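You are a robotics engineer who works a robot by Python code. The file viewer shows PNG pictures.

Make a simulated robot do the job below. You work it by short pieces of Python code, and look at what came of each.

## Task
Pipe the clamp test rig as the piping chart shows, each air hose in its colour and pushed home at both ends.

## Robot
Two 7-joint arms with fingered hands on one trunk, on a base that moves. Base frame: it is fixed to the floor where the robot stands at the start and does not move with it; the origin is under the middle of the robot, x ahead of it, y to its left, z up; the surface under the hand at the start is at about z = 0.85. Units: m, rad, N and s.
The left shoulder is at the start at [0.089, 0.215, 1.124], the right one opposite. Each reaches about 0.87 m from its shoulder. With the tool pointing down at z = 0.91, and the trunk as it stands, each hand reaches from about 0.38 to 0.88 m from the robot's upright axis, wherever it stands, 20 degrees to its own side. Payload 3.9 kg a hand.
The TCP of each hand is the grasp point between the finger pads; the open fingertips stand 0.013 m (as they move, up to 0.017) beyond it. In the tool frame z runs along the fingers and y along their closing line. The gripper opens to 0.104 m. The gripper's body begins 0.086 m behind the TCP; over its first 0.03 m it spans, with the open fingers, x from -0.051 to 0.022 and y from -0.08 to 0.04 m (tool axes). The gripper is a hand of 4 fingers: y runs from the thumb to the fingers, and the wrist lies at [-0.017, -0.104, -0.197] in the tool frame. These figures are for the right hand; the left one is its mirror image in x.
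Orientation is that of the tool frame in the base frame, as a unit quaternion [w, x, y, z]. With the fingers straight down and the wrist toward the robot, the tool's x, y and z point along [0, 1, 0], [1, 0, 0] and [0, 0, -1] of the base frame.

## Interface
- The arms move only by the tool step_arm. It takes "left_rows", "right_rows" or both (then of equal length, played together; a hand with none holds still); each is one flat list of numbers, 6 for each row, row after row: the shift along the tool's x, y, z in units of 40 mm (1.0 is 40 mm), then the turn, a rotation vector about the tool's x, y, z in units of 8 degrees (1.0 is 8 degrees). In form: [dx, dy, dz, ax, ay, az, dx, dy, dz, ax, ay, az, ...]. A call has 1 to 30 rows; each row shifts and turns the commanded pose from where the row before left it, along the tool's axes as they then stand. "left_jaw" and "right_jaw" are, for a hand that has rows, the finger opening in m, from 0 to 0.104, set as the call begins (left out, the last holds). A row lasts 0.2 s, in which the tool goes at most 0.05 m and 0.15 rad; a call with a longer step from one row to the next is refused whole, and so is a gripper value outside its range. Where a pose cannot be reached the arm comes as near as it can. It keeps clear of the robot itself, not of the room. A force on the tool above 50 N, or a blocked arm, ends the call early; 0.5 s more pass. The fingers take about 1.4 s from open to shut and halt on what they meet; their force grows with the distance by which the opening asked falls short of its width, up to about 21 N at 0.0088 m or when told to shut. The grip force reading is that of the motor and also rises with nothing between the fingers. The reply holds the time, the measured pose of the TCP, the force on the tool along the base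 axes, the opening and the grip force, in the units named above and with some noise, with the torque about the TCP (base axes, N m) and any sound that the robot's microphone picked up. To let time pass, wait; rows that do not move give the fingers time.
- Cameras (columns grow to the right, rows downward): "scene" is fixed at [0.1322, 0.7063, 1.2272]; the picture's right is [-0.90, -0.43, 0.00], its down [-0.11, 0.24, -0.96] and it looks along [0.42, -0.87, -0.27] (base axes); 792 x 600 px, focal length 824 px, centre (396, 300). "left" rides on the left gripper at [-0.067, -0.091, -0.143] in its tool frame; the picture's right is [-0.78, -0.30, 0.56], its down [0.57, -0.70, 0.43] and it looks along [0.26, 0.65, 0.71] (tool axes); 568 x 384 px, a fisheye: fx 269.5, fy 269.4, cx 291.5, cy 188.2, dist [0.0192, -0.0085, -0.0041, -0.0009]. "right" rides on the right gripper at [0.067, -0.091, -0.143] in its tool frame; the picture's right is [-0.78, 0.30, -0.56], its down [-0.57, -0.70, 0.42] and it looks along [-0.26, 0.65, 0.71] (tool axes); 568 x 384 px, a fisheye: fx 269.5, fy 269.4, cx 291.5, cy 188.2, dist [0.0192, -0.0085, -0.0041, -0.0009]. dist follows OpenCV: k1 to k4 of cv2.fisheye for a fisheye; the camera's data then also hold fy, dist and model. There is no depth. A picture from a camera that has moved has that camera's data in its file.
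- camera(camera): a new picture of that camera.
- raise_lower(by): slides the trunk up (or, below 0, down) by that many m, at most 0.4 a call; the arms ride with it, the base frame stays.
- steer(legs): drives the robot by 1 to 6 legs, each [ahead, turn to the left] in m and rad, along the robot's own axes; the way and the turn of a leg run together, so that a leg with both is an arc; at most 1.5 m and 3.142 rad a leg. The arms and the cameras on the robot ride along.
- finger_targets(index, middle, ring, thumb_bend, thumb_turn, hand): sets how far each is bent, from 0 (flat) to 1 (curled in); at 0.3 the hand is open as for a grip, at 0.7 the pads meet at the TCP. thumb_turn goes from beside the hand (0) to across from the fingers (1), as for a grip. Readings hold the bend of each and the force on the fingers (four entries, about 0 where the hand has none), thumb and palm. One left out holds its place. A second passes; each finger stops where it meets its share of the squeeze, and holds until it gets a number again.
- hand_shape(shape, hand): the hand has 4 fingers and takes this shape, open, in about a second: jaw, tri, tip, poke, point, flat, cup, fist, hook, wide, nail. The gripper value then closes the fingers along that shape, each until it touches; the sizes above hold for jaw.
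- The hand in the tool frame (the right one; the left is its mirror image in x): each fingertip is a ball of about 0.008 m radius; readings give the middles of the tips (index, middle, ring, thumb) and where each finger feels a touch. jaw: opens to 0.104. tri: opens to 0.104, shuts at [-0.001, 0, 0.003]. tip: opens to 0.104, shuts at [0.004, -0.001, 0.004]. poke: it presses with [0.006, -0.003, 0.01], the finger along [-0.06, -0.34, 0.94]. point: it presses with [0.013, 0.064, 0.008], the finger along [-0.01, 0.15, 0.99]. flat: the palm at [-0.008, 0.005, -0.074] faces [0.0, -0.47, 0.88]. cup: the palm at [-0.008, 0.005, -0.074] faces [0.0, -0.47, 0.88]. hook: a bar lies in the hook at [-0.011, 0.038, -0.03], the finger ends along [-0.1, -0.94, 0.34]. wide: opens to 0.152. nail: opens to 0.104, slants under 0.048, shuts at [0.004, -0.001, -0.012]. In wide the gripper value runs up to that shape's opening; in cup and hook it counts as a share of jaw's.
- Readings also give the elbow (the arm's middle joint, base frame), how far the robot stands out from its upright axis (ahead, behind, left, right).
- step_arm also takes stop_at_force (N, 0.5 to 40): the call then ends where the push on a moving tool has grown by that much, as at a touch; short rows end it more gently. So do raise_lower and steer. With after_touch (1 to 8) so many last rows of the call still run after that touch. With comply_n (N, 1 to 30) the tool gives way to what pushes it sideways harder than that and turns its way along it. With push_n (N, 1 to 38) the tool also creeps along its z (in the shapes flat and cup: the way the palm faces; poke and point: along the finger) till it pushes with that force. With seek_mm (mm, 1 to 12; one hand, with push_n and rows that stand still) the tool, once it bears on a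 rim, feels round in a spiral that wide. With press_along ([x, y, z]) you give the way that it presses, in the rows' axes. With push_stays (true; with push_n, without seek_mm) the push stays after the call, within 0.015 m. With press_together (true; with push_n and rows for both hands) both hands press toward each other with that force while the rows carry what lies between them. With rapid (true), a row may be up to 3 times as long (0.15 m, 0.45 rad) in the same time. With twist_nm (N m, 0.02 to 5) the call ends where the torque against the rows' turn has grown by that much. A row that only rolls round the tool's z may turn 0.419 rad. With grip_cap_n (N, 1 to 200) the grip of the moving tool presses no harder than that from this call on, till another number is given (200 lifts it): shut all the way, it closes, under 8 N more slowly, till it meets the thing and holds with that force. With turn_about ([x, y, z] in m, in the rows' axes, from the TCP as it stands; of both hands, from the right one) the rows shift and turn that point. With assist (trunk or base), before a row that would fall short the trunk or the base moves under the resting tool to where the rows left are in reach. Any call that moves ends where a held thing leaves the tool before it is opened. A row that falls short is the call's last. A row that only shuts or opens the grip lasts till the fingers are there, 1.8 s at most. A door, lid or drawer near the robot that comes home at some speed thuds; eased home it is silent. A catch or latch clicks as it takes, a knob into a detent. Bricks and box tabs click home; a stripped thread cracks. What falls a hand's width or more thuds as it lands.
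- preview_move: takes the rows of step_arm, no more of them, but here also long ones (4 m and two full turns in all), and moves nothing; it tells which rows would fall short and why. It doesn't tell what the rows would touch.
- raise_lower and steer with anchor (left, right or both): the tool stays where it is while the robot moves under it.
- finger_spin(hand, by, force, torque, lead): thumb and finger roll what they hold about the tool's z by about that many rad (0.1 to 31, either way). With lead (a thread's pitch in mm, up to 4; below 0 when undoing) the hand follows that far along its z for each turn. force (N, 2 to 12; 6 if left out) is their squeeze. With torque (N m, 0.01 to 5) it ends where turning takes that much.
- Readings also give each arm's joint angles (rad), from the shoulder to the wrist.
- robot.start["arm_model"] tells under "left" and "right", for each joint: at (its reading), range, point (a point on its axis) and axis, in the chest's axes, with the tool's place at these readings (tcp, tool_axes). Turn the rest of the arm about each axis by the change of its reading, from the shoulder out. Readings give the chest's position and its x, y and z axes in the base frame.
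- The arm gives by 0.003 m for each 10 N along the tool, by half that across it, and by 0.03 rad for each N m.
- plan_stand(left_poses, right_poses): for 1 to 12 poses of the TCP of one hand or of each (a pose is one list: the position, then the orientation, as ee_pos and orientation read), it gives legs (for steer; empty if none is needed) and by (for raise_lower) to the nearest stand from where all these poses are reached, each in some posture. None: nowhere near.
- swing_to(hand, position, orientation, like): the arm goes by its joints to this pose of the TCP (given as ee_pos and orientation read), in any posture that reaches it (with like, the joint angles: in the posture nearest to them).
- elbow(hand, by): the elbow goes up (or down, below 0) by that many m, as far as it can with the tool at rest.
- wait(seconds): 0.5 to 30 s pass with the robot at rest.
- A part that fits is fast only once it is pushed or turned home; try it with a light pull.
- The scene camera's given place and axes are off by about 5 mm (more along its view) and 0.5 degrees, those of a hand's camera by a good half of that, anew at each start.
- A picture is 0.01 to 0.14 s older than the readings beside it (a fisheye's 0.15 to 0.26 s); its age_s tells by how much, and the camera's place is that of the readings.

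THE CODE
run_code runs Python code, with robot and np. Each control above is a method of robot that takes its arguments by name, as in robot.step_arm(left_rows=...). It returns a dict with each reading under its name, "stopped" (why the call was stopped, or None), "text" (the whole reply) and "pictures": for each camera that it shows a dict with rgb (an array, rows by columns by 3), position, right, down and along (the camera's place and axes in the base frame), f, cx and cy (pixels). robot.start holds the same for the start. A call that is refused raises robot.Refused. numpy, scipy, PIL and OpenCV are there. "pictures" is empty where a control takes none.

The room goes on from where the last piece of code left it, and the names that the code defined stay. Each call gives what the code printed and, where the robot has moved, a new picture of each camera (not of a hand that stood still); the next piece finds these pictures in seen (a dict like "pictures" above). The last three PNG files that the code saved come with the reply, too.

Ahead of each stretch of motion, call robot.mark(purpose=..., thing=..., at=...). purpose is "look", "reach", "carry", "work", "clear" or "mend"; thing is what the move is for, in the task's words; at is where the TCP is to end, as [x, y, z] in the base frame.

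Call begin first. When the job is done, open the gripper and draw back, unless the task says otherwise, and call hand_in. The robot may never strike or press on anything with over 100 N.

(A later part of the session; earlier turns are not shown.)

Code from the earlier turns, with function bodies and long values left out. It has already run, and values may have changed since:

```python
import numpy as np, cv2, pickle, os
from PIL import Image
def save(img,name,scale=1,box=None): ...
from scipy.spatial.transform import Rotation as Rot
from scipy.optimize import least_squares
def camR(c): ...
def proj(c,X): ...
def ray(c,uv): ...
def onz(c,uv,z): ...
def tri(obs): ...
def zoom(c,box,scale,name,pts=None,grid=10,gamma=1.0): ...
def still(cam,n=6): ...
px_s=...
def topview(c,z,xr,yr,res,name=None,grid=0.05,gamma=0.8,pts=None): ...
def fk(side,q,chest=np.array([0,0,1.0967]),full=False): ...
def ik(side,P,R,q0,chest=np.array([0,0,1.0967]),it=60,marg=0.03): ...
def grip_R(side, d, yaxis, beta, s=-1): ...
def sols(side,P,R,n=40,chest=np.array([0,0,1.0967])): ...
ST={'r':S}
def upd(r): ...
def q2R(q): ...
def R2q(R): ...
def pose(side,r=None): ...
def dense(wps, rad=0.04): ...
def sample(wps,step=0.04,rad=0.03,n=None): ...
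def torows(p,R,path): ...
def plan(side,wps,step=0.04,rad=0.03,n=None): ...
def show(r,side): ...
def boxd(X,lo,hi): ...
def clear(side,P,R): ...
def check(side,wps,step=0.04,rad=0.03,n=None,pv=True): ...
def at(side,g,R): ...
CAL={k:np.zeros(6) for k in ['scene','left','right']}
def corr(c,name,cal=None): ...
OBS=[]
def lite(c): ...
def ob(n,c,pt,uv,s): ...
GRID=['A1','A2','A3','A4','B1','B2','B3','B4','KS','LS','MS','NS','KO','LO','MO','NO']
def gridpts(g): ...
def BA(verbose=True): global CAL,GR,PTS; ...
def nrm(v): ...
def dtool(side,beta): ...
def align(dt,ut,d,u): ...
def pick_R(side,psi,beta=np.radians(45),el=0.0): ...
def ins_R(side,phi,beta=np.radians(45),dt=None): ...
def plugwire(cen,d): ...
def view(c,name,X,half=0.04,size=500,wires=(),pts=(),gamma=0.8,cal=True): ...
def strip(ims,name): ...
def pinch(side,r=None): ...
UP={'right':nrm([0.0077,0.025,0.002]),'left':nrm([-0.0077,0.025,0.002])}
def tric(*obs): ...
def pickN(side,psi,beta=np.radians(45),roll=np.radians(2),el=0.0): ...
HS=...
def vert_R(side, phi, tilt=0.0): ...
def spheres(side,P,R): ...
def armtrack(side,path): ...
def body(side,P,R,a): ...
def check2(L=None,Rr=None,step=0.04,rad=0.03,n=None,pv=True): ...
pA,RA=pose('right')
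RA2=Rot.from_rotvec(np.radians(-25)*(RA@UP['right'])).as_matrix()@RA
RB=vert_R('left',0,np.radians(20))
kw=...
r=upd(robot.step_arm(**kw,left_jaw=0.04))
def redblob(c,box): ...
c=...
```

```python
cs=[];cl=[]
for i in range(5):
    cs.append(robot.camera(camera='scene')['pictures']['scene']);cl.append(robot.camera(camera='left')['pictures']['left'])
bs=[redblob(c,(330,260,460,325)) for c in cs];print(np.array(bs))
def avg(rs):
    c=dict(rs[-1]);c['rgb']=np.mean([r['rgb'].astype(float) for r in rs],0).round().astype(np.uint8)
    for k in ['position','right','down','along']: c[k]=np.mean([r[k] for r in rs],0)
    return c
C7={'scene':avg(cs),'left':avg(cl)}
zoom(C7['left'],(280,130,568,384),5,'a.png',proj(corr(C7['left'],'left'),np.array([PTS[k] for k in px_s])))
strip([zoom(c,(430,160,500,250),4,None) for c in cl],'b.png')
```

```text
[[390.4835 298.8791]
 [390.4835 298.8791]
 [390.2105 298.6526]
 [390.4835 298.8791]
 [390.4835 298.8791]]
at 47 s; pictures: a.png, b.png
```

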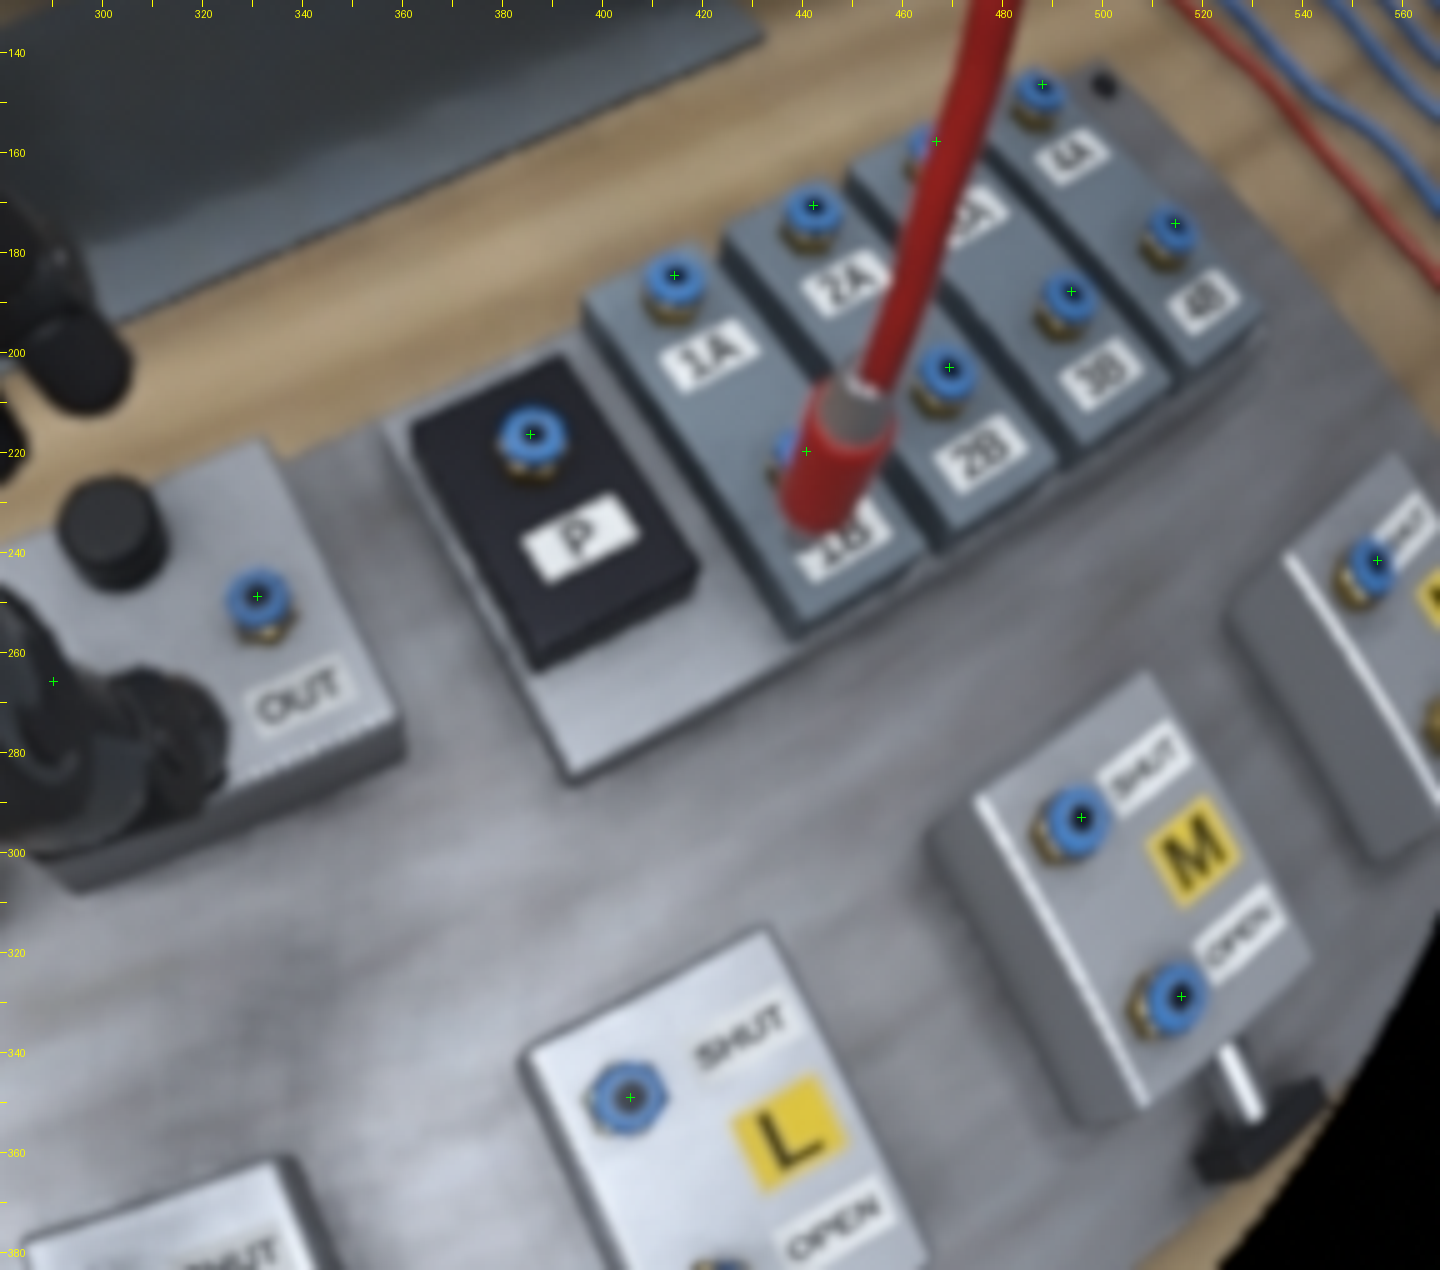

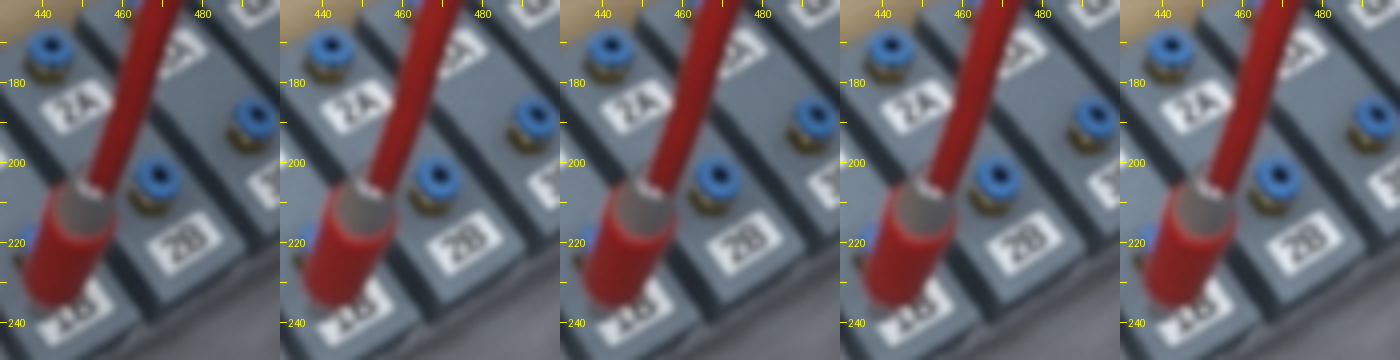

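```python
for k,v in dict(A1=(674,275),A2=(813,205),A4=(1041,86),B2=(949,367),B3=(1070,292),B4=(1174,225),P=(532,434),OUT=(258,597),MS=(1081,819),MO=(1181,997),LS=(630,1098),NS=(1377,561)).items(): ob('left',C7['left'],k,(280+v[0]/5-.5,130+v[1]/5-.5),0.35)
BA(False);print(CAL,GR)
gb,e=tric((C7['scene'],'scene',(390.4,298.7)),(C7['left'],'left',(446.5,220.7)));print(gb,e)
db=np.array([0,0,-1.])
w=plugwire(gb,db)
strip([view(C7['scene'],'scene',gb,wires=w,size=600,half=0.03),view(C7['left'],'left',gb,wires=w,size=600,half=0.03)],'a.png')
TG={'left':np.array([0.0015,0.002,0.0035]),'right':np.array([-0.0015,0.002,0.0035])}
def atT(side,g,R): return (np.array(g,float)-R@TG[side],R)
RB=vert_R('left',0,np.radians(20))
tgt=gb-0.004*db
kw=check2([atT('left',tgt+[0,0.045,0],RB),atT('left',tgt,RB)],None,step=0.025,rad=0.015)
```

```text
{'scene': array([ 0.0016,  0.0012,  0.0011, -0.003 ,  0.0002,  0.0059]), 'left': array([ 0.    ,  0.0003,  0.0007,  0.0028,  0.0004, -0.0038]), 'right': array([ 0.0039,  0.002 , -0.0034,  0.003 ,  0.0011, -0.0092])} [-0.0016  0.5672  0.5093 -0.0344  0.0458  0.9105  0.4034  0.3574  0.1798  0.1096  0.9148]
[0.4665 0.0169 1.0187] [array([-0.6, -0.1]), array([0.6, 0.4])]
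scene box 358 267 scale 9.677
left box 407 181 scale 7.5
rows 7 hand-hand (0.162, 6, 20, 21)
  left {} q [ 1.07  1.11 -1.15  2.19 -2.34  1.08 -1.56] ikok True
['every row is in reach']
at 47 s; pictures: scene, a.png
```

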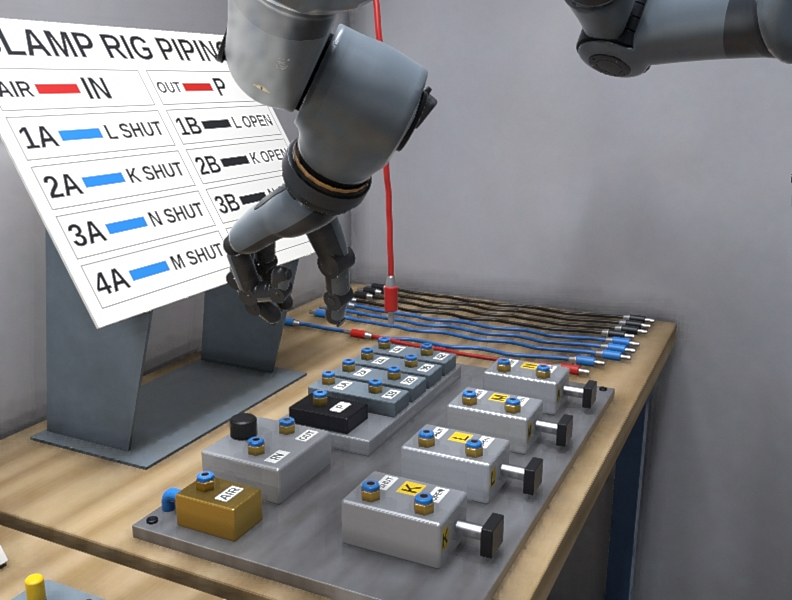

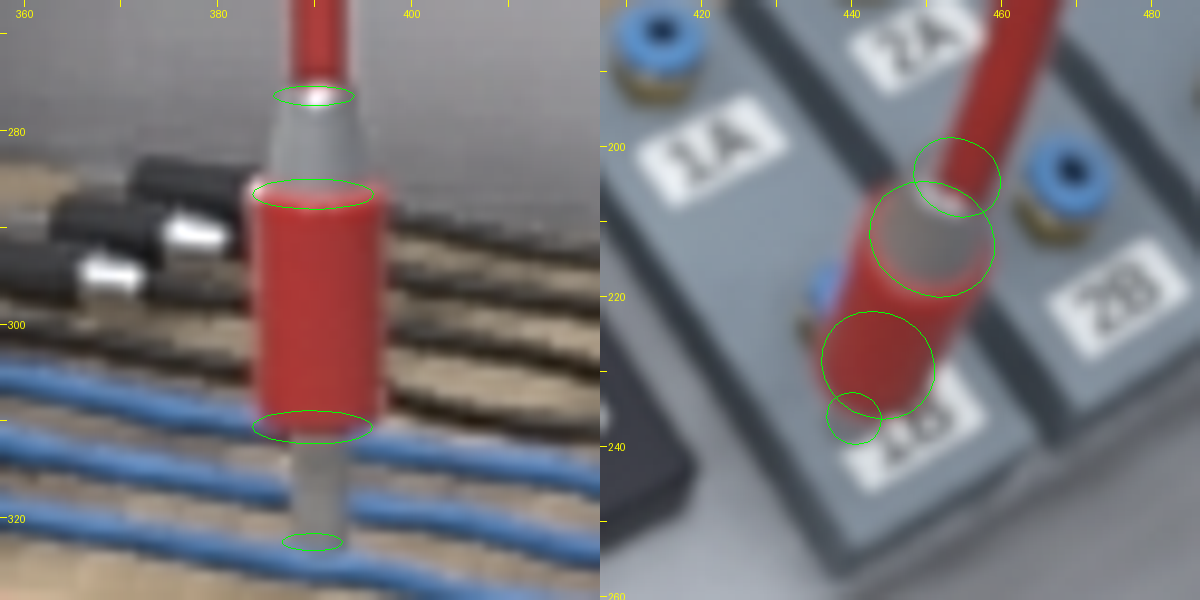

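```python
PL=dict(ls=0.024,rs=0.0065,lp=0.0125,rp=0.003,lf=0.010)
robot.mark(purpose='reach',thing='first red hose, hanging plug',at=list(atT('left',tgt,RB)[0]))
r=upd(robot.step_arm(**kw,left_jaw=0.032));show(r,'left')
def snap(cams=('scene','left'),n=1): 
    return {k:(still(k,n) if n>1 else robot.camera(camera=k)['pictures'][k]) for k in cams}
def tipsW(side):
    p,R=pose(side);return p+np.array(ST['r'][side+'_fingertips'])@R.T
C8=snap()
w=plugwire(gb,db)
strip([view(C8['scene'],'scene',gb,wires=w,size=700,half=0.05,pts=tipsW('left'),gamma=.6),view(C8['left'],'left',gb,wires=w,size=700,half=0.05,pts=tipsW('left'),gamma=.6)],'a.png')
```

```text
t 48.9 stop None left pos [0.4658 0.017  1.0275] F [0.0, 0.2, -0.2] T [-0.03, -0.02, 0.02] open 0.0333 grip 0.0
   q [1.079, 1.108, -1.159, 2.192, -2.351, 1.077, -1.553] tips [[-0.0092, 0.0238, 0.0046], [0.0117, 0.024, 0.0036], [0.0297, -0.0069, -0.054], [0.0, -0.0254, 0.0034]] ff [0.0, 0.1, 0.0, 0.1, 0.1, 0.1] chest [-0.0002, 0.0011, 1.29]
scene box 338 247 scale 6.863
left box 223 172 scale 4.93
at 50 s; pictures: scene, left, a.png
```

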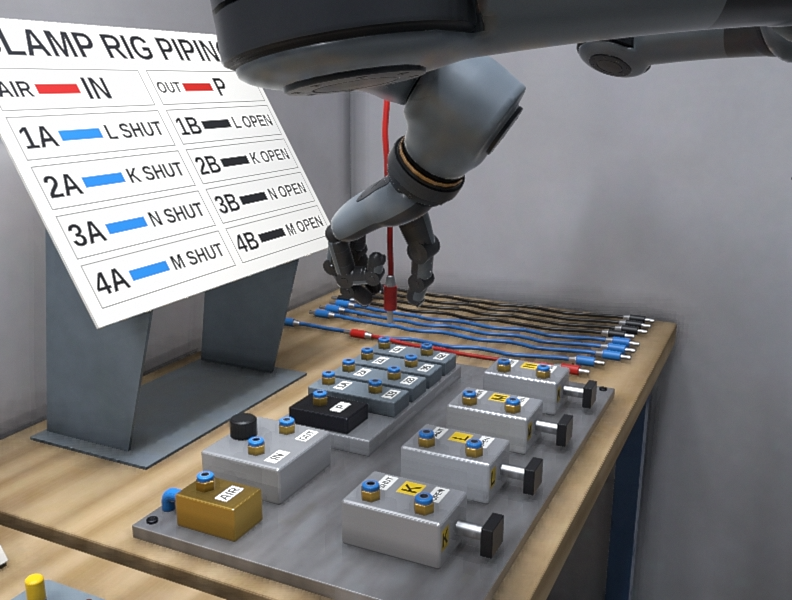

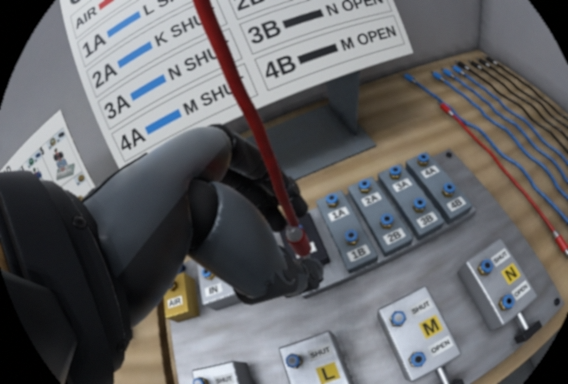

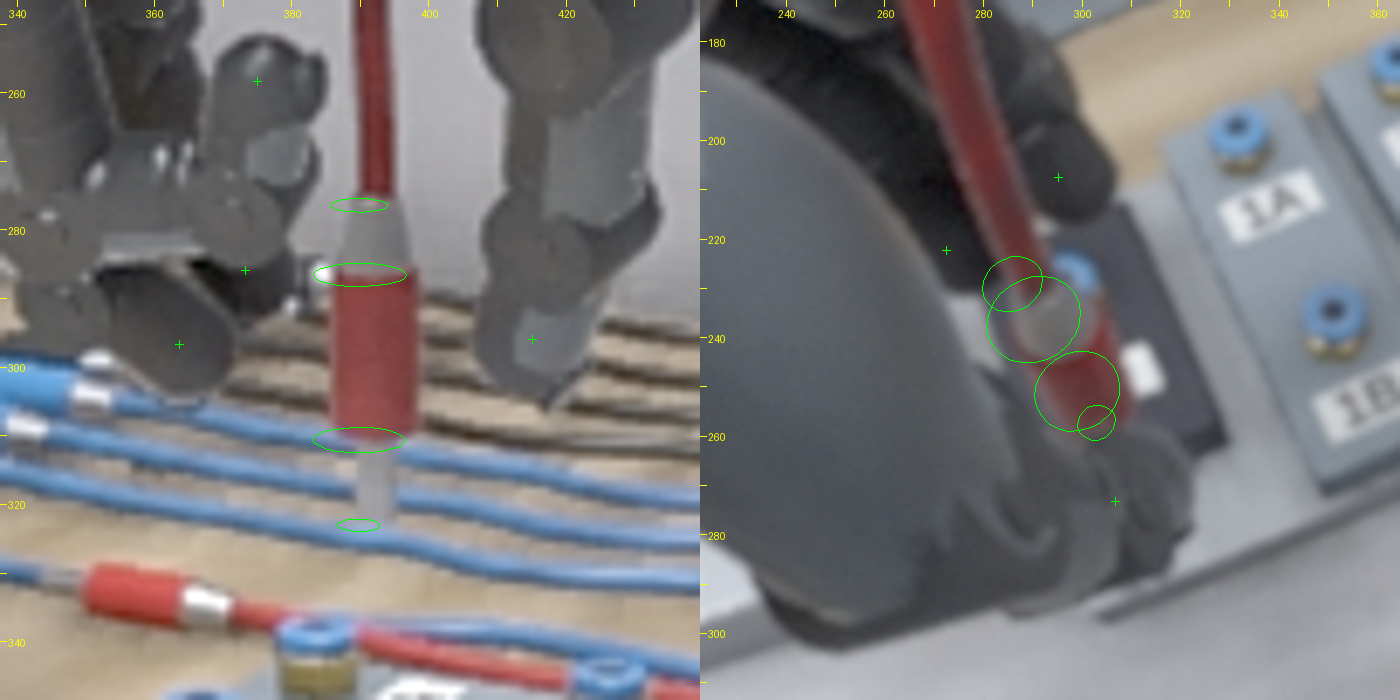

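```python
p,R=pose('left')
r=upd(robot.step_arm(left_rows=plan('left',[(p+[0,-0.001,-0.0005],R)],n=2),left_jaw=0.0));show(r,'left');print(r['left_elbow'])
C8=snap(n=2)
p,R=pose('left');X=p+R@TG['left']
strip([view(C8['scene'],'scene',X,size=700,half=0.04,pts=tipsW('left'),gamma=.6),view(C8['left'],'left',X,size=700,half=0.04,pts=tipsW('left'),gamma=.6)],'a.png')
```

```text
t 53.5 stop None left pos [0.4647 0.0154 1.0248] F [0.4, 0.3, -0.1] T [0.0, -0.03, 0.0] open 0.0051 grip 15.8
   q [1.079, 1.105, -1.161, 2.19, -2.353, 1.079, -1.552] tips [[-0.0071, 0.0067, 0.0047], [0.0109, 0.0093, 0.0029], [0.0304, -0.0068, -0.0581], [0.0003, -0.0121, 0.002]] ff [6.7, 7.0, 0.0, 0.0, 12.2, 0.1] chest [0.0, 0.0014, 1.29]
[0.2923, 0.4273, 1.2631]
scene box 349 254 scale 8.537
left box 237 184 scale 6.14
at 54 s; pictures: scene, left, a.png
```

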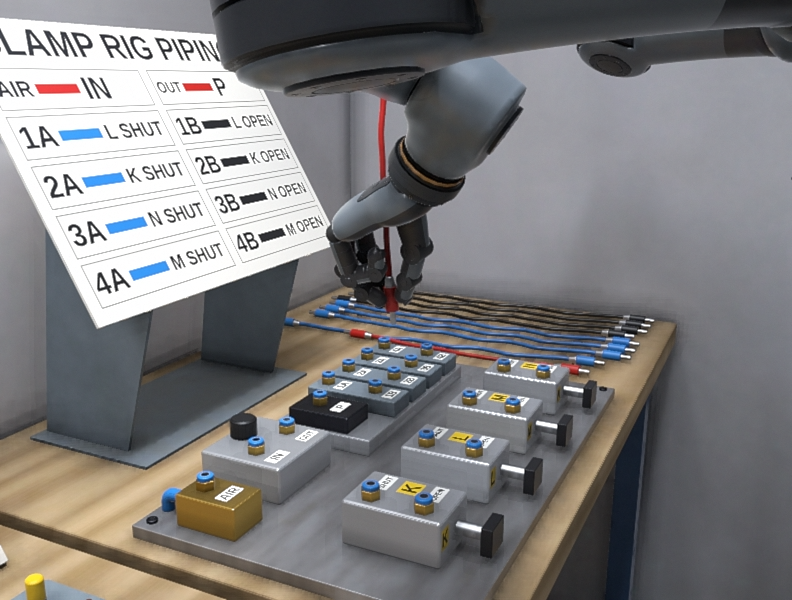

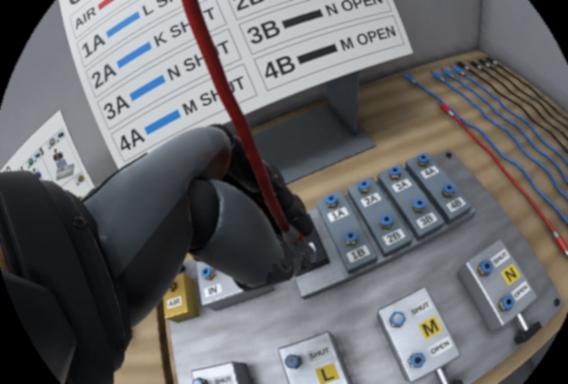

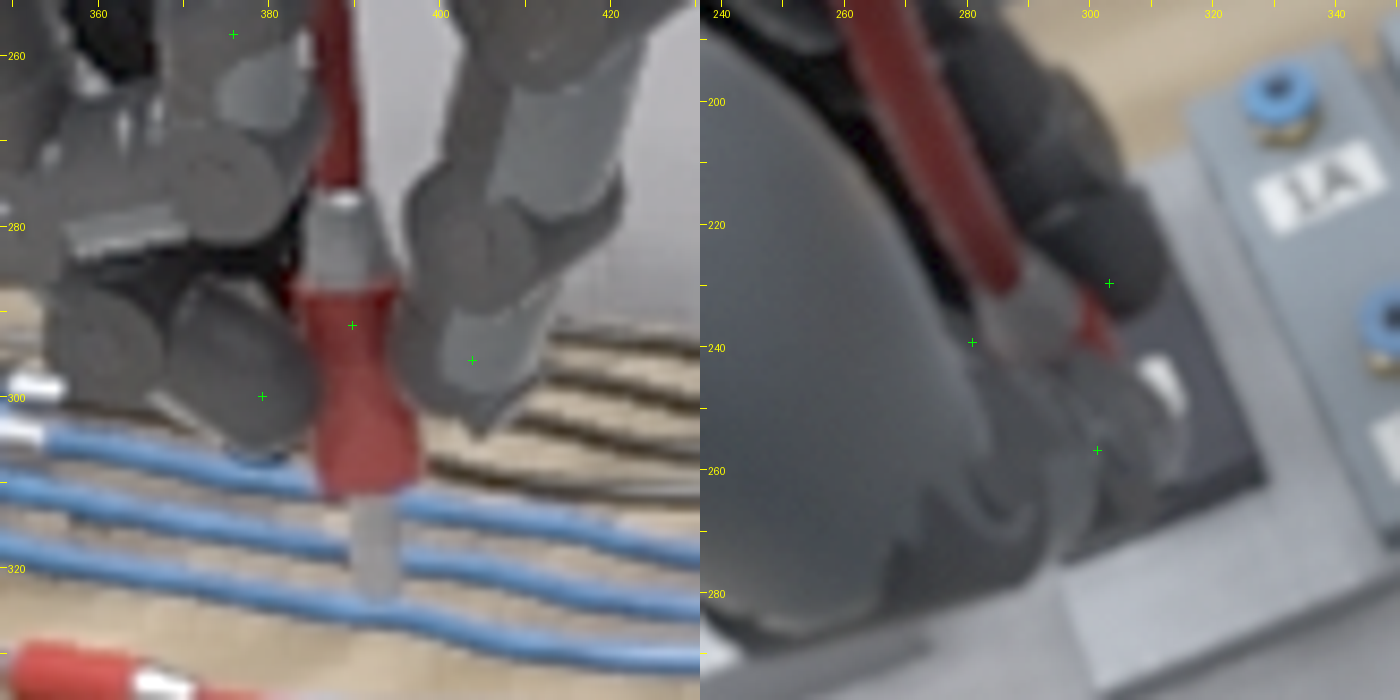

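```python
pB,RBm=pose('left');X=pB+RBm@TG['left']
pA,RA=pose('right')
RB=vert_R('left',np.radians(-30),np.radians(5))
hov=PTS['AIR']+[0,0,0.028+0.025]
RA3=Rot.from_rotvec([0,0,np.radians(10)]).as_matrix()@RA
print(RA3,np.linalg.norm(pA-X))
kw=check2([atT('left',(0.50,0.14,1.02),vert_R('left',np.radians(-15),np.radians(12))),atT('left',hov,RB)],[((0.55,0.02,1.28),RA3),((0.57,0.04,1.17),RA3)],step=0.025)
```

```text
[[-0.6497  0.51    0.5638]
 [ 0.5431  0.8303 -0.1253]
 [-0.532   0.2248 -0.8164]] 0.31744162245588897
rows 12 hand-hand (0.146, 4, 22, 21)
  left {} q [ 1.3   1.41 -1.72  1.78 -1.57  0.38 -2.97] ikok False
  right {} q [ 1.    0.72 -0.98  2.15  0.41 -1.25  0.39] ikok True
['left hand would fall short: row 11 (row 11: joint 7 at its end (1 is at the shoulder); short by 0.007 m and 0.035 rad; another posture of the arm reaches the last pose; with assist the robot looks for a place from which the rows are in reach)']
at 54 s; pictures: scene
```

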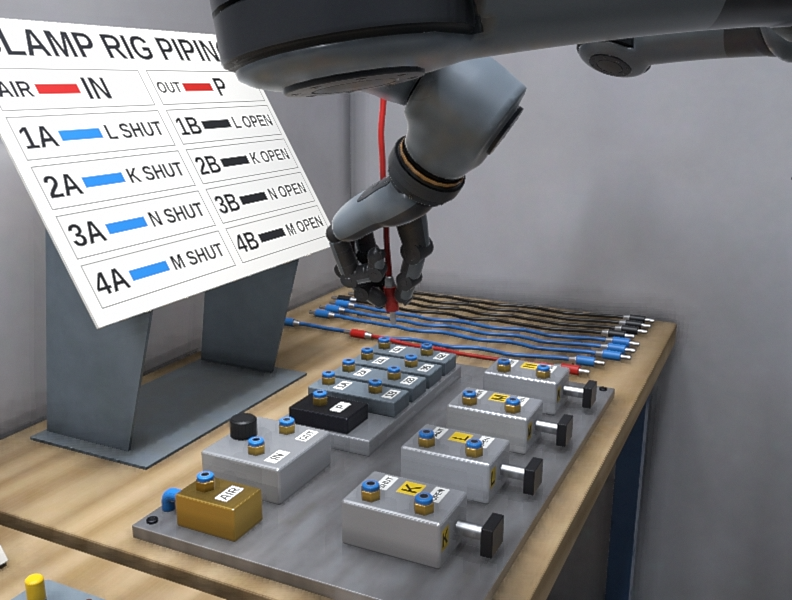

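```python
RB=vert_R('left',np.radians(10),np.radians(8))
kw=check2([atT('left',(0.50,0.13,1.02),vert_R('left',np.radians(5),np.radians(14))),atT('left',hov,RB)],[((0.54,0.03,1.29),RA3),((0.57,0.06,1.18),RA3)],step=0.025)
print(np.linalg.norm(hov-np.array([0.57,0.06,1.18])))
```

```text
rows 12 hand-hand (0.123, 11, 22, 0)
  left {} q [ 0.98  1.36 -1.24  1.95 -2.3   0.88 -1.81] ikok True
  right {} q [ 1.06  0.67 -1.01  2.11  0.43 -1.27  0.41] ikok True
['every row is in reach']
0.2693262983792519
at 54 s; pictures: scene
```

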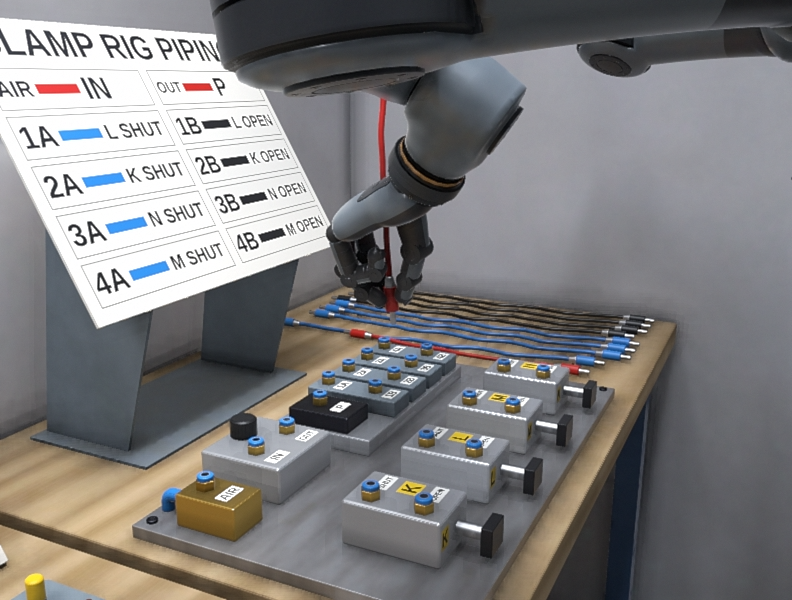

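```python
kw=check2([atT('left',(0.50,0.13,1.02),vert_R('left',np.radians(5),np.radians(14))),atT('left',hov,RB)],[((0.54,0.03,1.25),RA3),((0.57,0.07,1.14),RA3)],step=0.025)
robot.mark(purpose='carry',thing='first red hose to AIR',at=list(atT('left',hov,RB)[0]))
r=upd(robot.step_arm(**kw));show(r,'left');show(r,'right')
C9=snap(('scene','left','right'),n=3)
p,R=pose('left');X=p+R@TG['left']
pp=[PTS['AIR'],PTS['IN']]
strip([view(C9['scene'],'scene',X-[0,0,0.015],size=600,half=0.05,pts=pp,gamma=.6),view(C9['left'],'left',X,size=600,half=0.05,pts=pp,gamma=.6),view(C9['right'],'right',X,size=600,half=0.06,pts=pp,gamma=.6)],'a.png')
```

```text
rows 12 hand-hand (0.091, 11, 22, 3)
  left {} q [ 0.98  1.36 -1.24  1.95 -2.3   0.88 -1.81] ikok True
  right {} q [ 1.01  0.64 -1.08  2.07  0.32 -1.22  0.45] ikok True
['every row is in reach']
t 56.5 stop None left pos [0.5417 0.2077 0.9603] F [-0.7, 0.6, 0.2] T [-0.03, -0.01, -0.05] open 0.0035 grip 21.6
   q [0.963, 1.372, -1.222, 1.951, -2.3, 0.869, -1.813] tips [[-0.0071, 0.0064, 0.0044], [0.0109, 0.0091, 0.0041], [0.0301, -0.0042, -0.0649], [0.0006, -0.0096, 0.0019]] ff [11.7, 13.2, 0.0, 0.0, 18.5, 0.0] chest [0.0, 0.0015, 1.29]
t 56.5 stop None right pos [0.572  0.0689 1.1405] F [1.3, 0.3, 0.5] T [-0.03, 0.0, -0.01] open 0.0057 grip 9.4
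   q [1.007, 0.627, -1.072, 2.065, 0.316, -1.227, 0.442] tips [[0.0082, 0.0094, -0.0112], [-0.0111, -0.0018, -0.0575], [-0.0298, -0.0038, -0.0641], [0.0001, -0.0129, -0.0129]] ff [8.9, 0.1, 0.0, 0.0, 8.9, 0.0] chest [0.0, 0.0015, 1.29]
scene box 144 374 scale 5.172
left box 223 168 scale 4.167
right box 62 76 scale 6.122
at 56 s; pictures: scene, right, left, a.png
```

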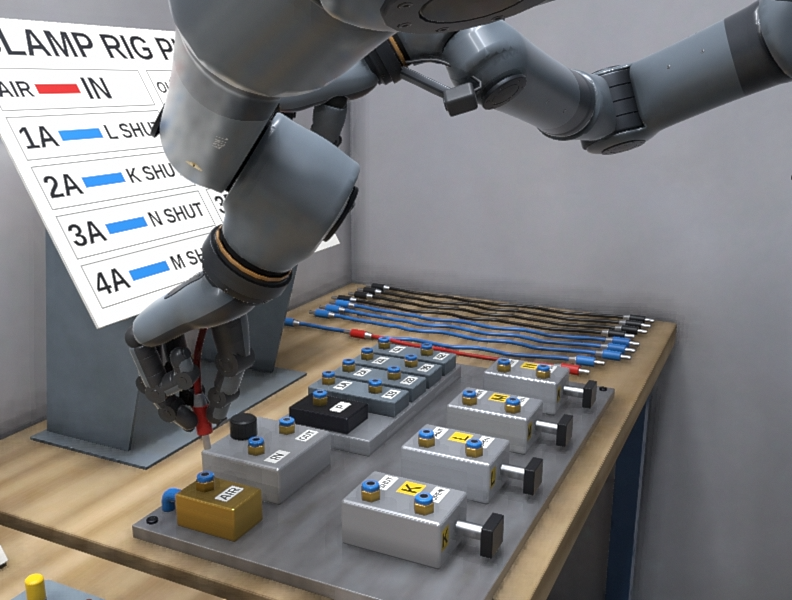

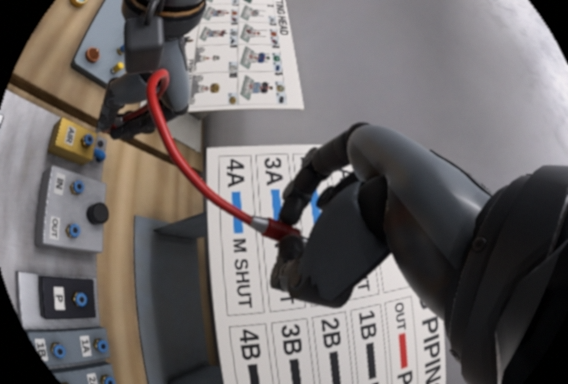

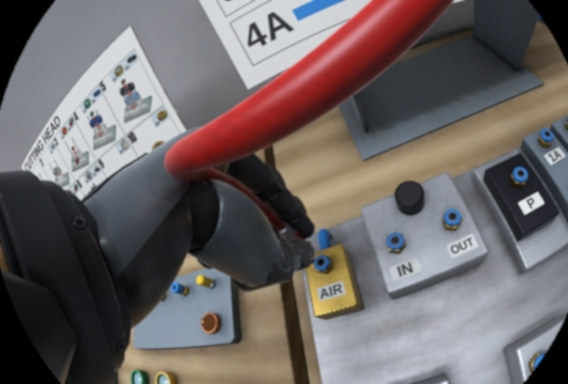

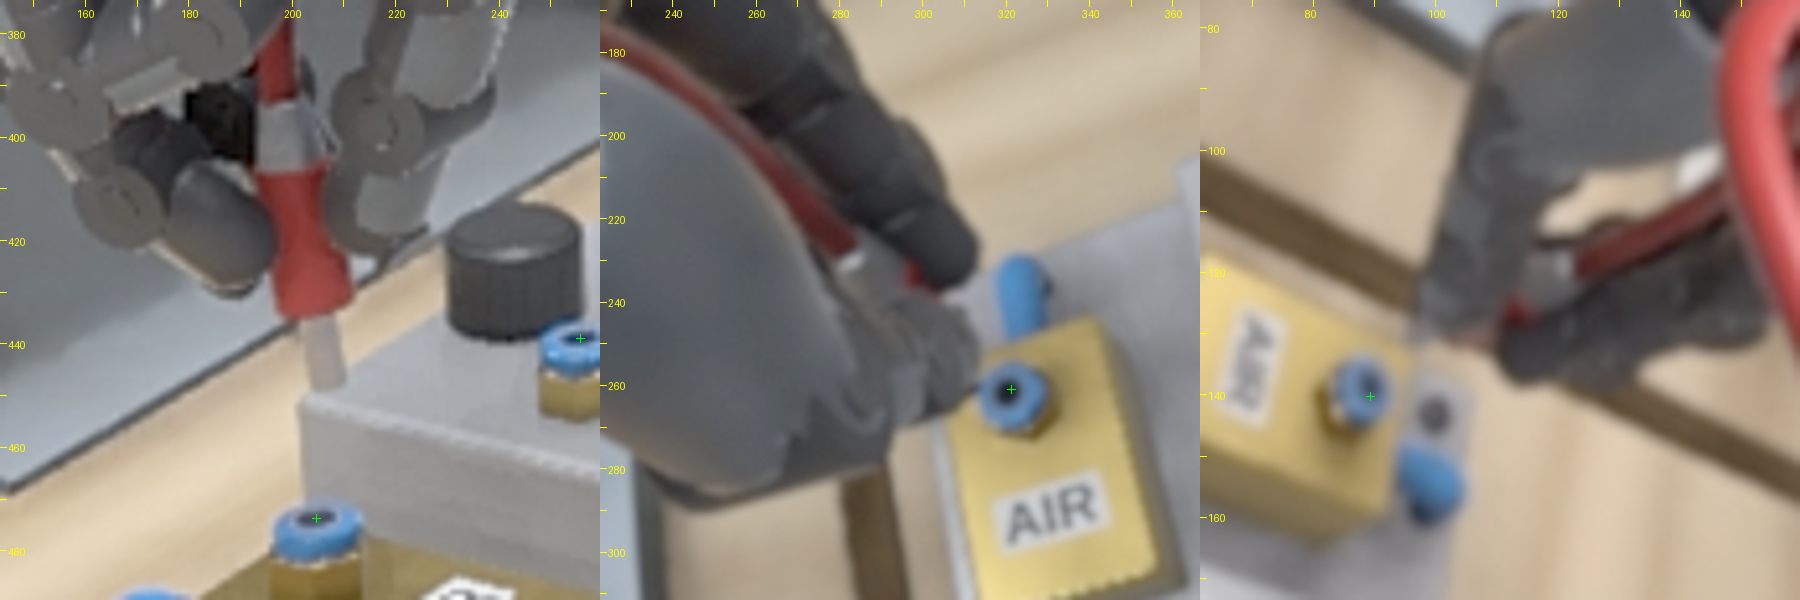

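```python
def hole(c,name,X):
    c2=corr(c,name);uv=proj(c2,X)[0];s=c['f']/np.linalg.norm(X-c2['position']);K=6
    h=int(0.008*s)+3;x0,y0=int(round(uv[0]))-h,int(round(uv[1]))-h
    if x0<0 or y0<0 or x0+2*h+1>=c['rgb'].shape[1] or y0+2*h+1>=c['rgb'].shape[0]: return None
    im=cv2.resize(c['rgb'][y0:y0+2*h+1,x0:x0+2*h+1].astype(np.float32),None,fx=K,fy=K,interpolation=cv2.INTER_CUBIC)
    B=im[...,2];blue=im[...,2]-im[...,0];t=np.linspace(0,2*np.pi,24,endpoint=False)
    ring=lambda r:(proj(c2,X+r*np.c_[np.cos(t),np.sin(t),0*t])-uv)*K
    ri,ro=ring(0.0015),ring(0.0047);best=None
    from scipy.ndimage import map_coordinates as mc
    g=np.arange(-2.5*K,2.5*K+1);U,V=np.meshgrid(g,g);cx=(uv[0]-x0+.5)*K-.5+U.ravel();cy=(uv[1]-y0+.5)*K-.5+V.ravel()
    f=lambda I,rr:mc(I,[cy[:,None]+rr[None,:,1],cx[:,None]+rr[None,:,0]],order=1,mode='nearest')
    sc=f(blue,ro).mean(1)-f(blue,ri).mean(1)+0.5*(f(B,ro).mean(1)-f(B,ri).mean(1));j=sc.argmax()
    if sc[j]<25 or f(blue,ro)[j].min()<15: return None
    return uv+[U.ravel()[j]/K,V.ravel()[j]/K]
def addports(C,names=None,cams=('left','right')):
    for n in cams:
        if n not in C: continue
        out={}
        for k in (names or px_s):
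            if np.linalg.norm(PTS[k]-C[n]['position'])>0.45: continue
            uv=hole(C[n],n,PTS[k])
            if uv is not None: ob(n,C[n],k,uv,0.4);out[k]=np.round(uv-proj(corr(C[n],n),PTS[k])[0],1).tolist()
        print(n,out)
addports(C9);BA()
p,R=pose('left');X=p+R@TG['left']
strip([view(C9['scene'],'scene',X-[0,0,0.005],size=650,half=0.03,gamma=.7),view(C9['left'],'left',X+[0,0,.01],size=650,half=0.02,gamma=.6),view(C9['right'],'right',X,size=650,half=0.03,gamma=.6)],'a.png')
```

```text
left {'AIR': [-0.8, 1.0], 'IN': [-1.5, 1.5], 'OUT': [-1.7, 1.5], 'P': [-1.0, 1.8], 'A1': [-1.0, 2.0]}
right {'AIR': [-0.3, -1.5], 'IN': [-0.3, -1.7], 'OUT': [-0.5, -1.7], 'P': [-1.0, -0.7], 'A1': [-1.2, -1.0], 'B1': [-1.0, -1.0]}
cost 35.083332440849205 117
{'scene': array([ 3.7,  0.5, -0.7, -2.4,  2. ,  7.5]), 'left': array([ 0.7,  0.2, -1.5,  4. ,  4.2, -3.6]), 'right': array([ 4.1,  2.1, -4.3,  2. ,  0.8, -7. ])}
grid [ 0.0007  0.5662  0.5082 -0.0342  0.046   0.9107  0.4023  0.3562  0.1801  0.1098  0.9152]
{'AIR': array([0.5423, 0.2103, 0.9048]), 'IN': array([0.5361, 0.1455, 0.9108]), 'OUT': array([0.5361, 0.0955, 0.9108]), 'P': array([0.5442, 0.0211, 0.9109]), 'r0': array([ 0.7022, -0.2566,  0.8569]), 'r1': array([ 0.6869, -0.3238,  0.8563]), 'scrBR': array([ 0.5825, -0.2419,  0.8637]), 'scrFR': array([ 0.3063, -0.242 ,  0.8647]), 'stL': array([0.6704, 0.1446, 0.852 ]), 'stR': array([ 0.6703, -0.1533,  0.8524]), 'tip1': array([ 0.3387, -0.3113,  0.8585]), 'tip2': array([ 0.3284, -0.3539,  0.8585]), 'tip3': array([ 0.3012, -0.3928,  0.8589]), 'tip4': array([ 0.3013, -0.4259,  0.8586]), 'tip5': array([ 0.3011, -0.4584,  0.859 ]), 'tip6': array([ 0.3143, -0.4926,  0.8589]), 'tip7': array([ 0.3011, -0.5241,  0.859 ]), 'tip8': array([ 0.3012, -0.557 ,  0.859 ]), 'tip9': array([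 0.301 , -0.5897,  0.8584])}
  big left A1 [ 0.4232 -1.155 ]
scene box 166 385 scale 9.286
left box 259 205 scale 11.207
right box 87 101 scale 13.542
at 56 s; pictures: a.png
```

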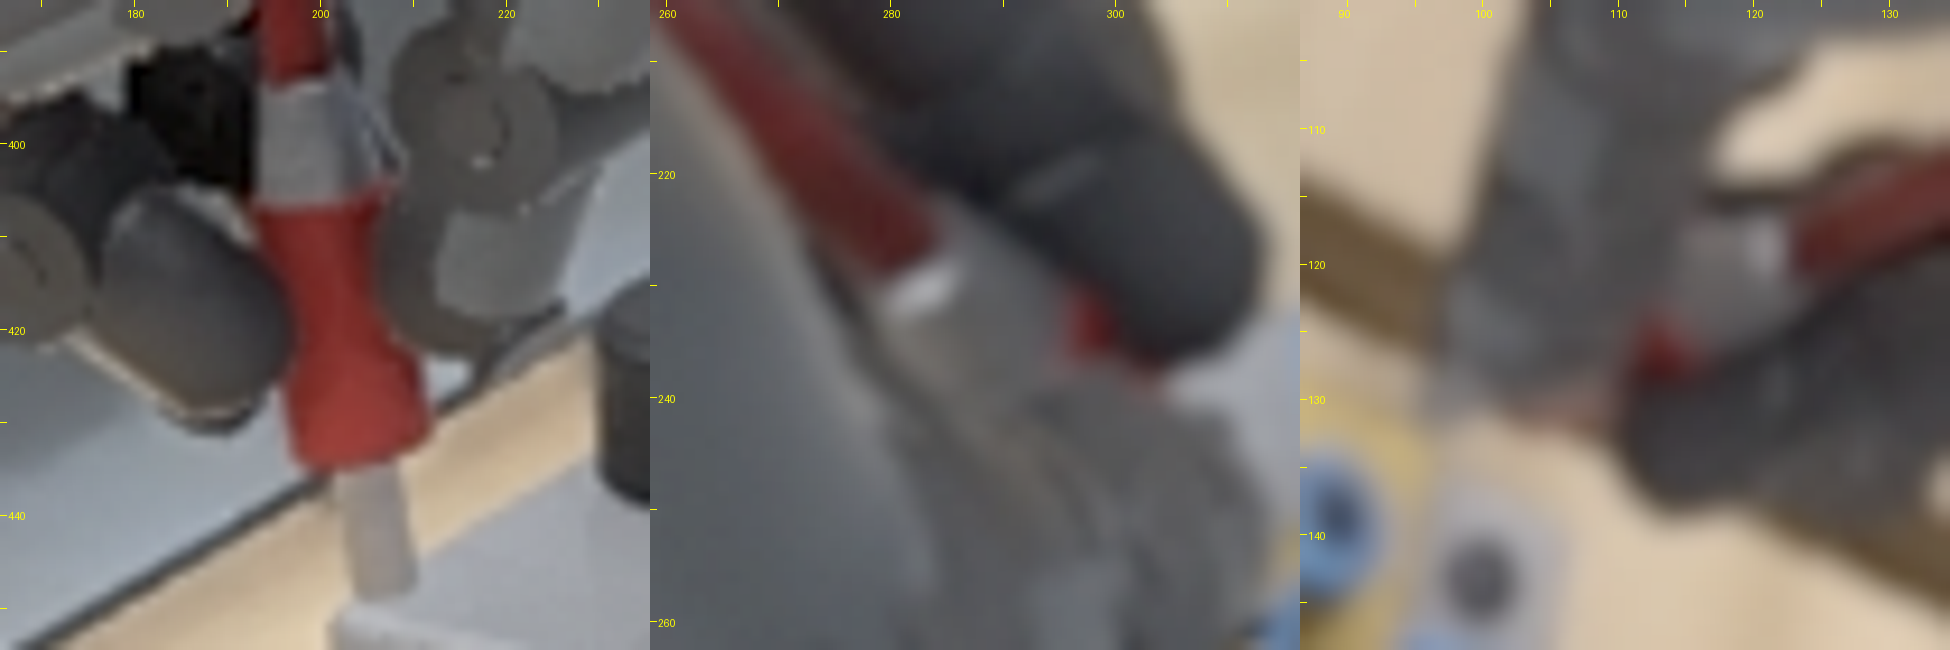

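```python
def BA(verbose=True):
    global CAL,PTS,GR
    free=sorted({o[2] for o in OBS if isinstance(o[2],str) and o[2] not in GRID})
    cams={}
    for i,o in enumerate(OBS): cams.setdefault((o[0],tuple(np.round(o[1]['position'],5)),tuple(np.round(o[1]['along'],5))),[]).append(i)
    hk=[k for k in cams if k[0]!='scene'];n0=29+3*len(free)
    x0=np.concatenate([CAL['scene'],CAL['left'],CAL['right'],GR]+[PTS[k] if k in PTS else tri([(o[1],o[3]) for o in OBS if isinstance(o[2],str) and o[2]==k])[0] for k in free]+[np.zeros(6*len(hk))])
    def un(x):
        cal={k:x[6*i:6*i+6] for i,k in enumerate(['scene','left','right'])};D=gridpts(x[18:29])
        for i,k in enumerate(free):D[k]=x[29+3*i:32+3*i]
        return cal,D
    def res(x):
        cal,D=un(x);out=np.zeros((len(OBS),2))
        for key,idx in cams.items():
            n=key[0];c=corr(OBS[idx[0]][1],n,cal);c2=c
            if n!='scene':
                j=hk.index(key);c2=corr(c,n,{n:x[n0+6*j:n0+6*j+6]})
            for i in idx:
                s=isinstance(OBS[i][2],str)
                out[i]=(proj(c2 if s else c,D[OBS[i][2]] if s else OBS[i][2])[0]-OBS[i][3])/OBS[i][4]
        pri=[cal['scene']/np.r_[.004,.004,.007,[.008]*3],cal['left']/np.r_[[.003]*3,[.005]*3],cal['right']/np.r_[[.003]*3,[.005]*3],[(D['IN'][2]-D['OUT'][2])/.0002,(D['IN'][0]-D['OUT'][0])/.0005],x[n0:]/np.tile(np.r_[[.0006]*3,[.002]*3],len(hk))]
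        return np.r_[out.ravel(),np.concatenate(pri)]
    so=least_squares(res,x0,loss='soft_l1',f_scale=1.5,x_scale=0.001,max_nfev=12);CAL,PTS=un(so.x);GR=so.x[18:29]
    if verbose:
        print('cost',so.cost,len(OBS));print({k:np.round(v*1000,1) for k,v in CAL.items()});print('grid',GR)
        print({k:PTS[k] for k in ['AIR','IN','OUT','P']});print(np.round(so.x[n0:].reshape(-1,6)*1000,1))
BA()
def anchor(c,n,verbose=True):
    # calibrated camera, nudged onto the ports it shows
    c0=corr(c,n)
    if n=='scene': return c0
    o=[(PTS[k],hole(c,n,PTS[k]),k) for k in px_s if np.linalg.norm(PTS[k]-c['position'])<0.5 and k not in DONE]
    o=[a for a in o if a[1] is not None]
    if not o: return c0
    X=np.array([a[0] for a in o]);U=np.array([a[1] for a in o])
    f=lambda e:np.r_[((proj(corr(c0,n,{n:e}),X)-U)/0.35).ravel(),e/np.r_[[.0008]*3,[.003]*3]]
    so=least_squares(f,np.zeros(6),loss='soft_l1',x_scale=0.001)
    if verbose: print(n,'anchor',[a[2] for a in o],np.round(so.x*1000,1),'res',np.round(np.abs(so.fun[:-6]).max()*.35,1))
    return corr(c0,n,{n:so.x})
DONE=set()
SO=dict(tip=0.0245,front=0.012,mid=0,rear=-0.012,top=-0.022)
def fitplug(A,obs,X0,d0,side=None,sl=0.0008):
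    # obs: (cam,feature,uv,sigma); side: add the grip's groove as a prior
    d0=nrm(d0);a=nrm(np.cross(d0,[0.3,0.9,0.1]));b_=np.cross(d0,a)
    un=lambda x:(x[:3],nrm(d0+x[3]*a+x[4]*b_))
    def f(x):
        X,d=un(x);o=[(proj(A[n],X+d*(SO[k] if isinstance(k,str) else k))[0]-uv)/s for n,k,uv,s in obs]
        if side:
            p,R=pose(side);G=p+R@TG[side];e=(G-X)-d*((G-X)@d);o.append(e/sl)
        o.append(x[3:]/0.5);return np.concatenate(o)
    so=least_squares(f,np.r_[X0,0,0],x_scale=[.001]*3+[.03]*2);X,d=un(so.x)
    print('res',np.round(so.fun,1));
    if side:
        p,R=pose(side);print('in tool: centre',np.round(R.T@(X-p)*1000,1),'dir',np.round(R.T@d,3))
    print('centre',X,'dir',np.round(d,3),'tip',X+d*SO['tip']);return X,d
A9={n:anchor(C9[n],n) for n in C9}
o=[('scene','tip',(207,448.3),.4),('scene','front',(204.4,433.2),.4),('scene','rear',(199.7,405.2),.5),('scene','top',(197.6,393.1),.5),('left','top',(281.3,226.4),1),('right','top',(122.7,119.3),.7)]
Xp,dp=fitplug(A9,o,X,[0,0,-1],'left',0.0015)
print(proj(A9['right'],[Xp+dp*SO['tip'],Xp+dp*SO['front']]))
Xp2,dp2=fitplug(A9,o+[('right','tip',(96.8,130),1)],X,[0,0,-1],'left',0.01)
```

```text
cost 24.858968186251353 117
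{'scene': array([ 2.8,  1.6, -0.3, -3. ,  1.5,  5.8]), 'left': array([ 0.1,  0.3, -0.1,  2.2,  1.4, -2.3]), 'right': array([ 3.7,  2.1, -3.6,  2.9, -0.5, -6.4])}
grid [-0.0003  0.5671  0.5091 -0.0343  0.0459  0.9101  0.403   0.3569  0.1802  0.1097  0.9144]
{'AIR': array([0.5435, 0.2099, 0.904 ]), 'IN': array([0.5373, 0.1451, 0.9101]), 'OUT': array([0.5371, 0.0951, 0.9101]), 'P': array([0.5451, 0.0208, 0.9104])}
[[ 0.2 -0.1 -0.3 -0.5  0.5 -1.2]
 [ 0.1  0.2  0.3  0.6  0.7 -0.5]
 [-0.2  0.   0.   0.8  0.1 -0.1]
 [-0.1  0.3  0.1  0.8  0.2 -1. ]
 [ 0.1 -0.3 -0.4 -0.4 -0.8  1.3]
 [-0.2  0.1  0.1  0.1  0.1  0.7]]
left anchor ['AIR', 'IN', 'OUT', 'P', 'A1'] [ 0.  -0.3 -0.5 -0.5 -0.8  1.6] res 0.2
right anchor ['IN', 'OUT', 'P', 'A1', 'B1'] [-0.2  0.1  0.1 -0.2  0.2  0.9] res 0.2
res [-0.1 -0.7  0.1  0.5 -0.2 -0.2 -0.   0.3  0.1  0.4  0.1  0.8  0.5 -1.  -0.2 -0.4 -0. ]
in tool: centre [3.8 0.9 6.1] dir [ 0.237 -0.175  0.956]
centre [0.5422 0.2107 0.9537] dir [-0.186  0.063 -0.981] tip [0.5376 0.2122 0.9297]
[[ 95.87   128.522 ]
 [102.5827 126.2695]]
res [-0.3 -1.1  0.   0.3 -0.2 -0.  -0.   0.6  0.1  0.6  0.   0.8 -0.8 -0.7  0.1 -0.1 -0.  -0.4  0. ]
in tool: centre [3.5 1.2 6.4] dir [ 0.219 -0.164  0.962]
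centre [0.5424 0.2104 0.9535] dir [-0.172  0.047 -0.984] tip [0.5382 0.2115 0.9294]
at 56 s; pictures: none, as the robot has not moved
```

```python
def aim(side,X,d,port,h,yaw=0.0,frac=1.0):
    p,R=pose(side);tip=X+d*SO['tip'];ax=np.cross(d,[0,0,-1.]);an=np.arcsin(min(1,np.linalg.norm(ax)))
    Q=Rot.from_rotvec([0,0,yaw]).as_matrix()@Rot.from_rotvec(frac*an*ax/max(1e-9,np.linalg.norm(ax))).as_matrix()
    return (np.array(port)+[0,0,h]+Q@(p-tip),Q@R)
def intool(side,X,d):
    p,R=pose(side);return R.T@(X-p),R.T@d
def inworld(side,Xd):
    p,R=pose(side);return p+R@Xd[0],R@Xd[1]
Xp,dp=(Xp+Xp2)/2,nrm(dp+dp2);IH=intool('left',Xp,dp)
kw=check2([aim('left',Xp,dp,PTS['AIR'],0.005)],None,step=0.015)
r=upd(robot.step_arm(**kw));show(r,'left')
C9=snap(('scene','left','right'),n=3);A9={n:anchor(C9[n],n) for n in C9}
def viewA(A,X,half=0.03,size=600,wires=(),pts=(),gamma=0.7,name='a.png'):
    strip([view(A[n],n,X,half,size,wires,pts,gamma,cal=False) for n in A],name)
Xq,dq=inworld('left',IH);print(Xq+dq*SO['tip']-PTS['AIR'],dq)
viewA(A9,Xq-[0,0,0.008],0.035,650,plugwire(Xq,dq),[PTS['AIR']])
```

```text
rows 7 hand-hand (0.097, 0, 22, 3)
  left {} q [ 0.83  1.38 -1.19  2.04 -2.68  0.78 -1.53] ikok True
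['every row is in reach']
t 58.2 stop None left pos [0.5408 0.2078 0.9422] F [0.5, 0.5, -1.0] T [-0.05, 0.0, -0.03] open 0.0032 grip 21.1
   q [0.829, 1.384, -1.185, 2.035, -2.656, 0.778, -1.546] tips [[-0.0071, 0.0064, 0.0044], [0.0109, 0.0091, 0.0041], [0.0301, -0.0042, -0.0649], [0.0006, -0.0096, 0.0019]] ff [11.6, 13.2, 0.0, 0.1, 18.4, 0.1] chest [0.0, 0.0015, 1.29]
left anchor ['IN', 'OUT', 'P', 'A1'] [-0.7  0.3  0.5  1.   3.7  1.1] res 0.3
right anchor ['IN', 'OUT', 'P', 'A1', 'B1'] [-0.3  0.1  0.2 -0.3  0.2  0.8] res 0.3
[-0.001   0.0005  0.007 ] [-0.0058  0.0035 -1.    ]
scene box 163 408 scale 8.125
left box 251 202 scale 6.771
right box 71 106 scale 12.5
at 58 s; pictures: scene, left, a.png
```

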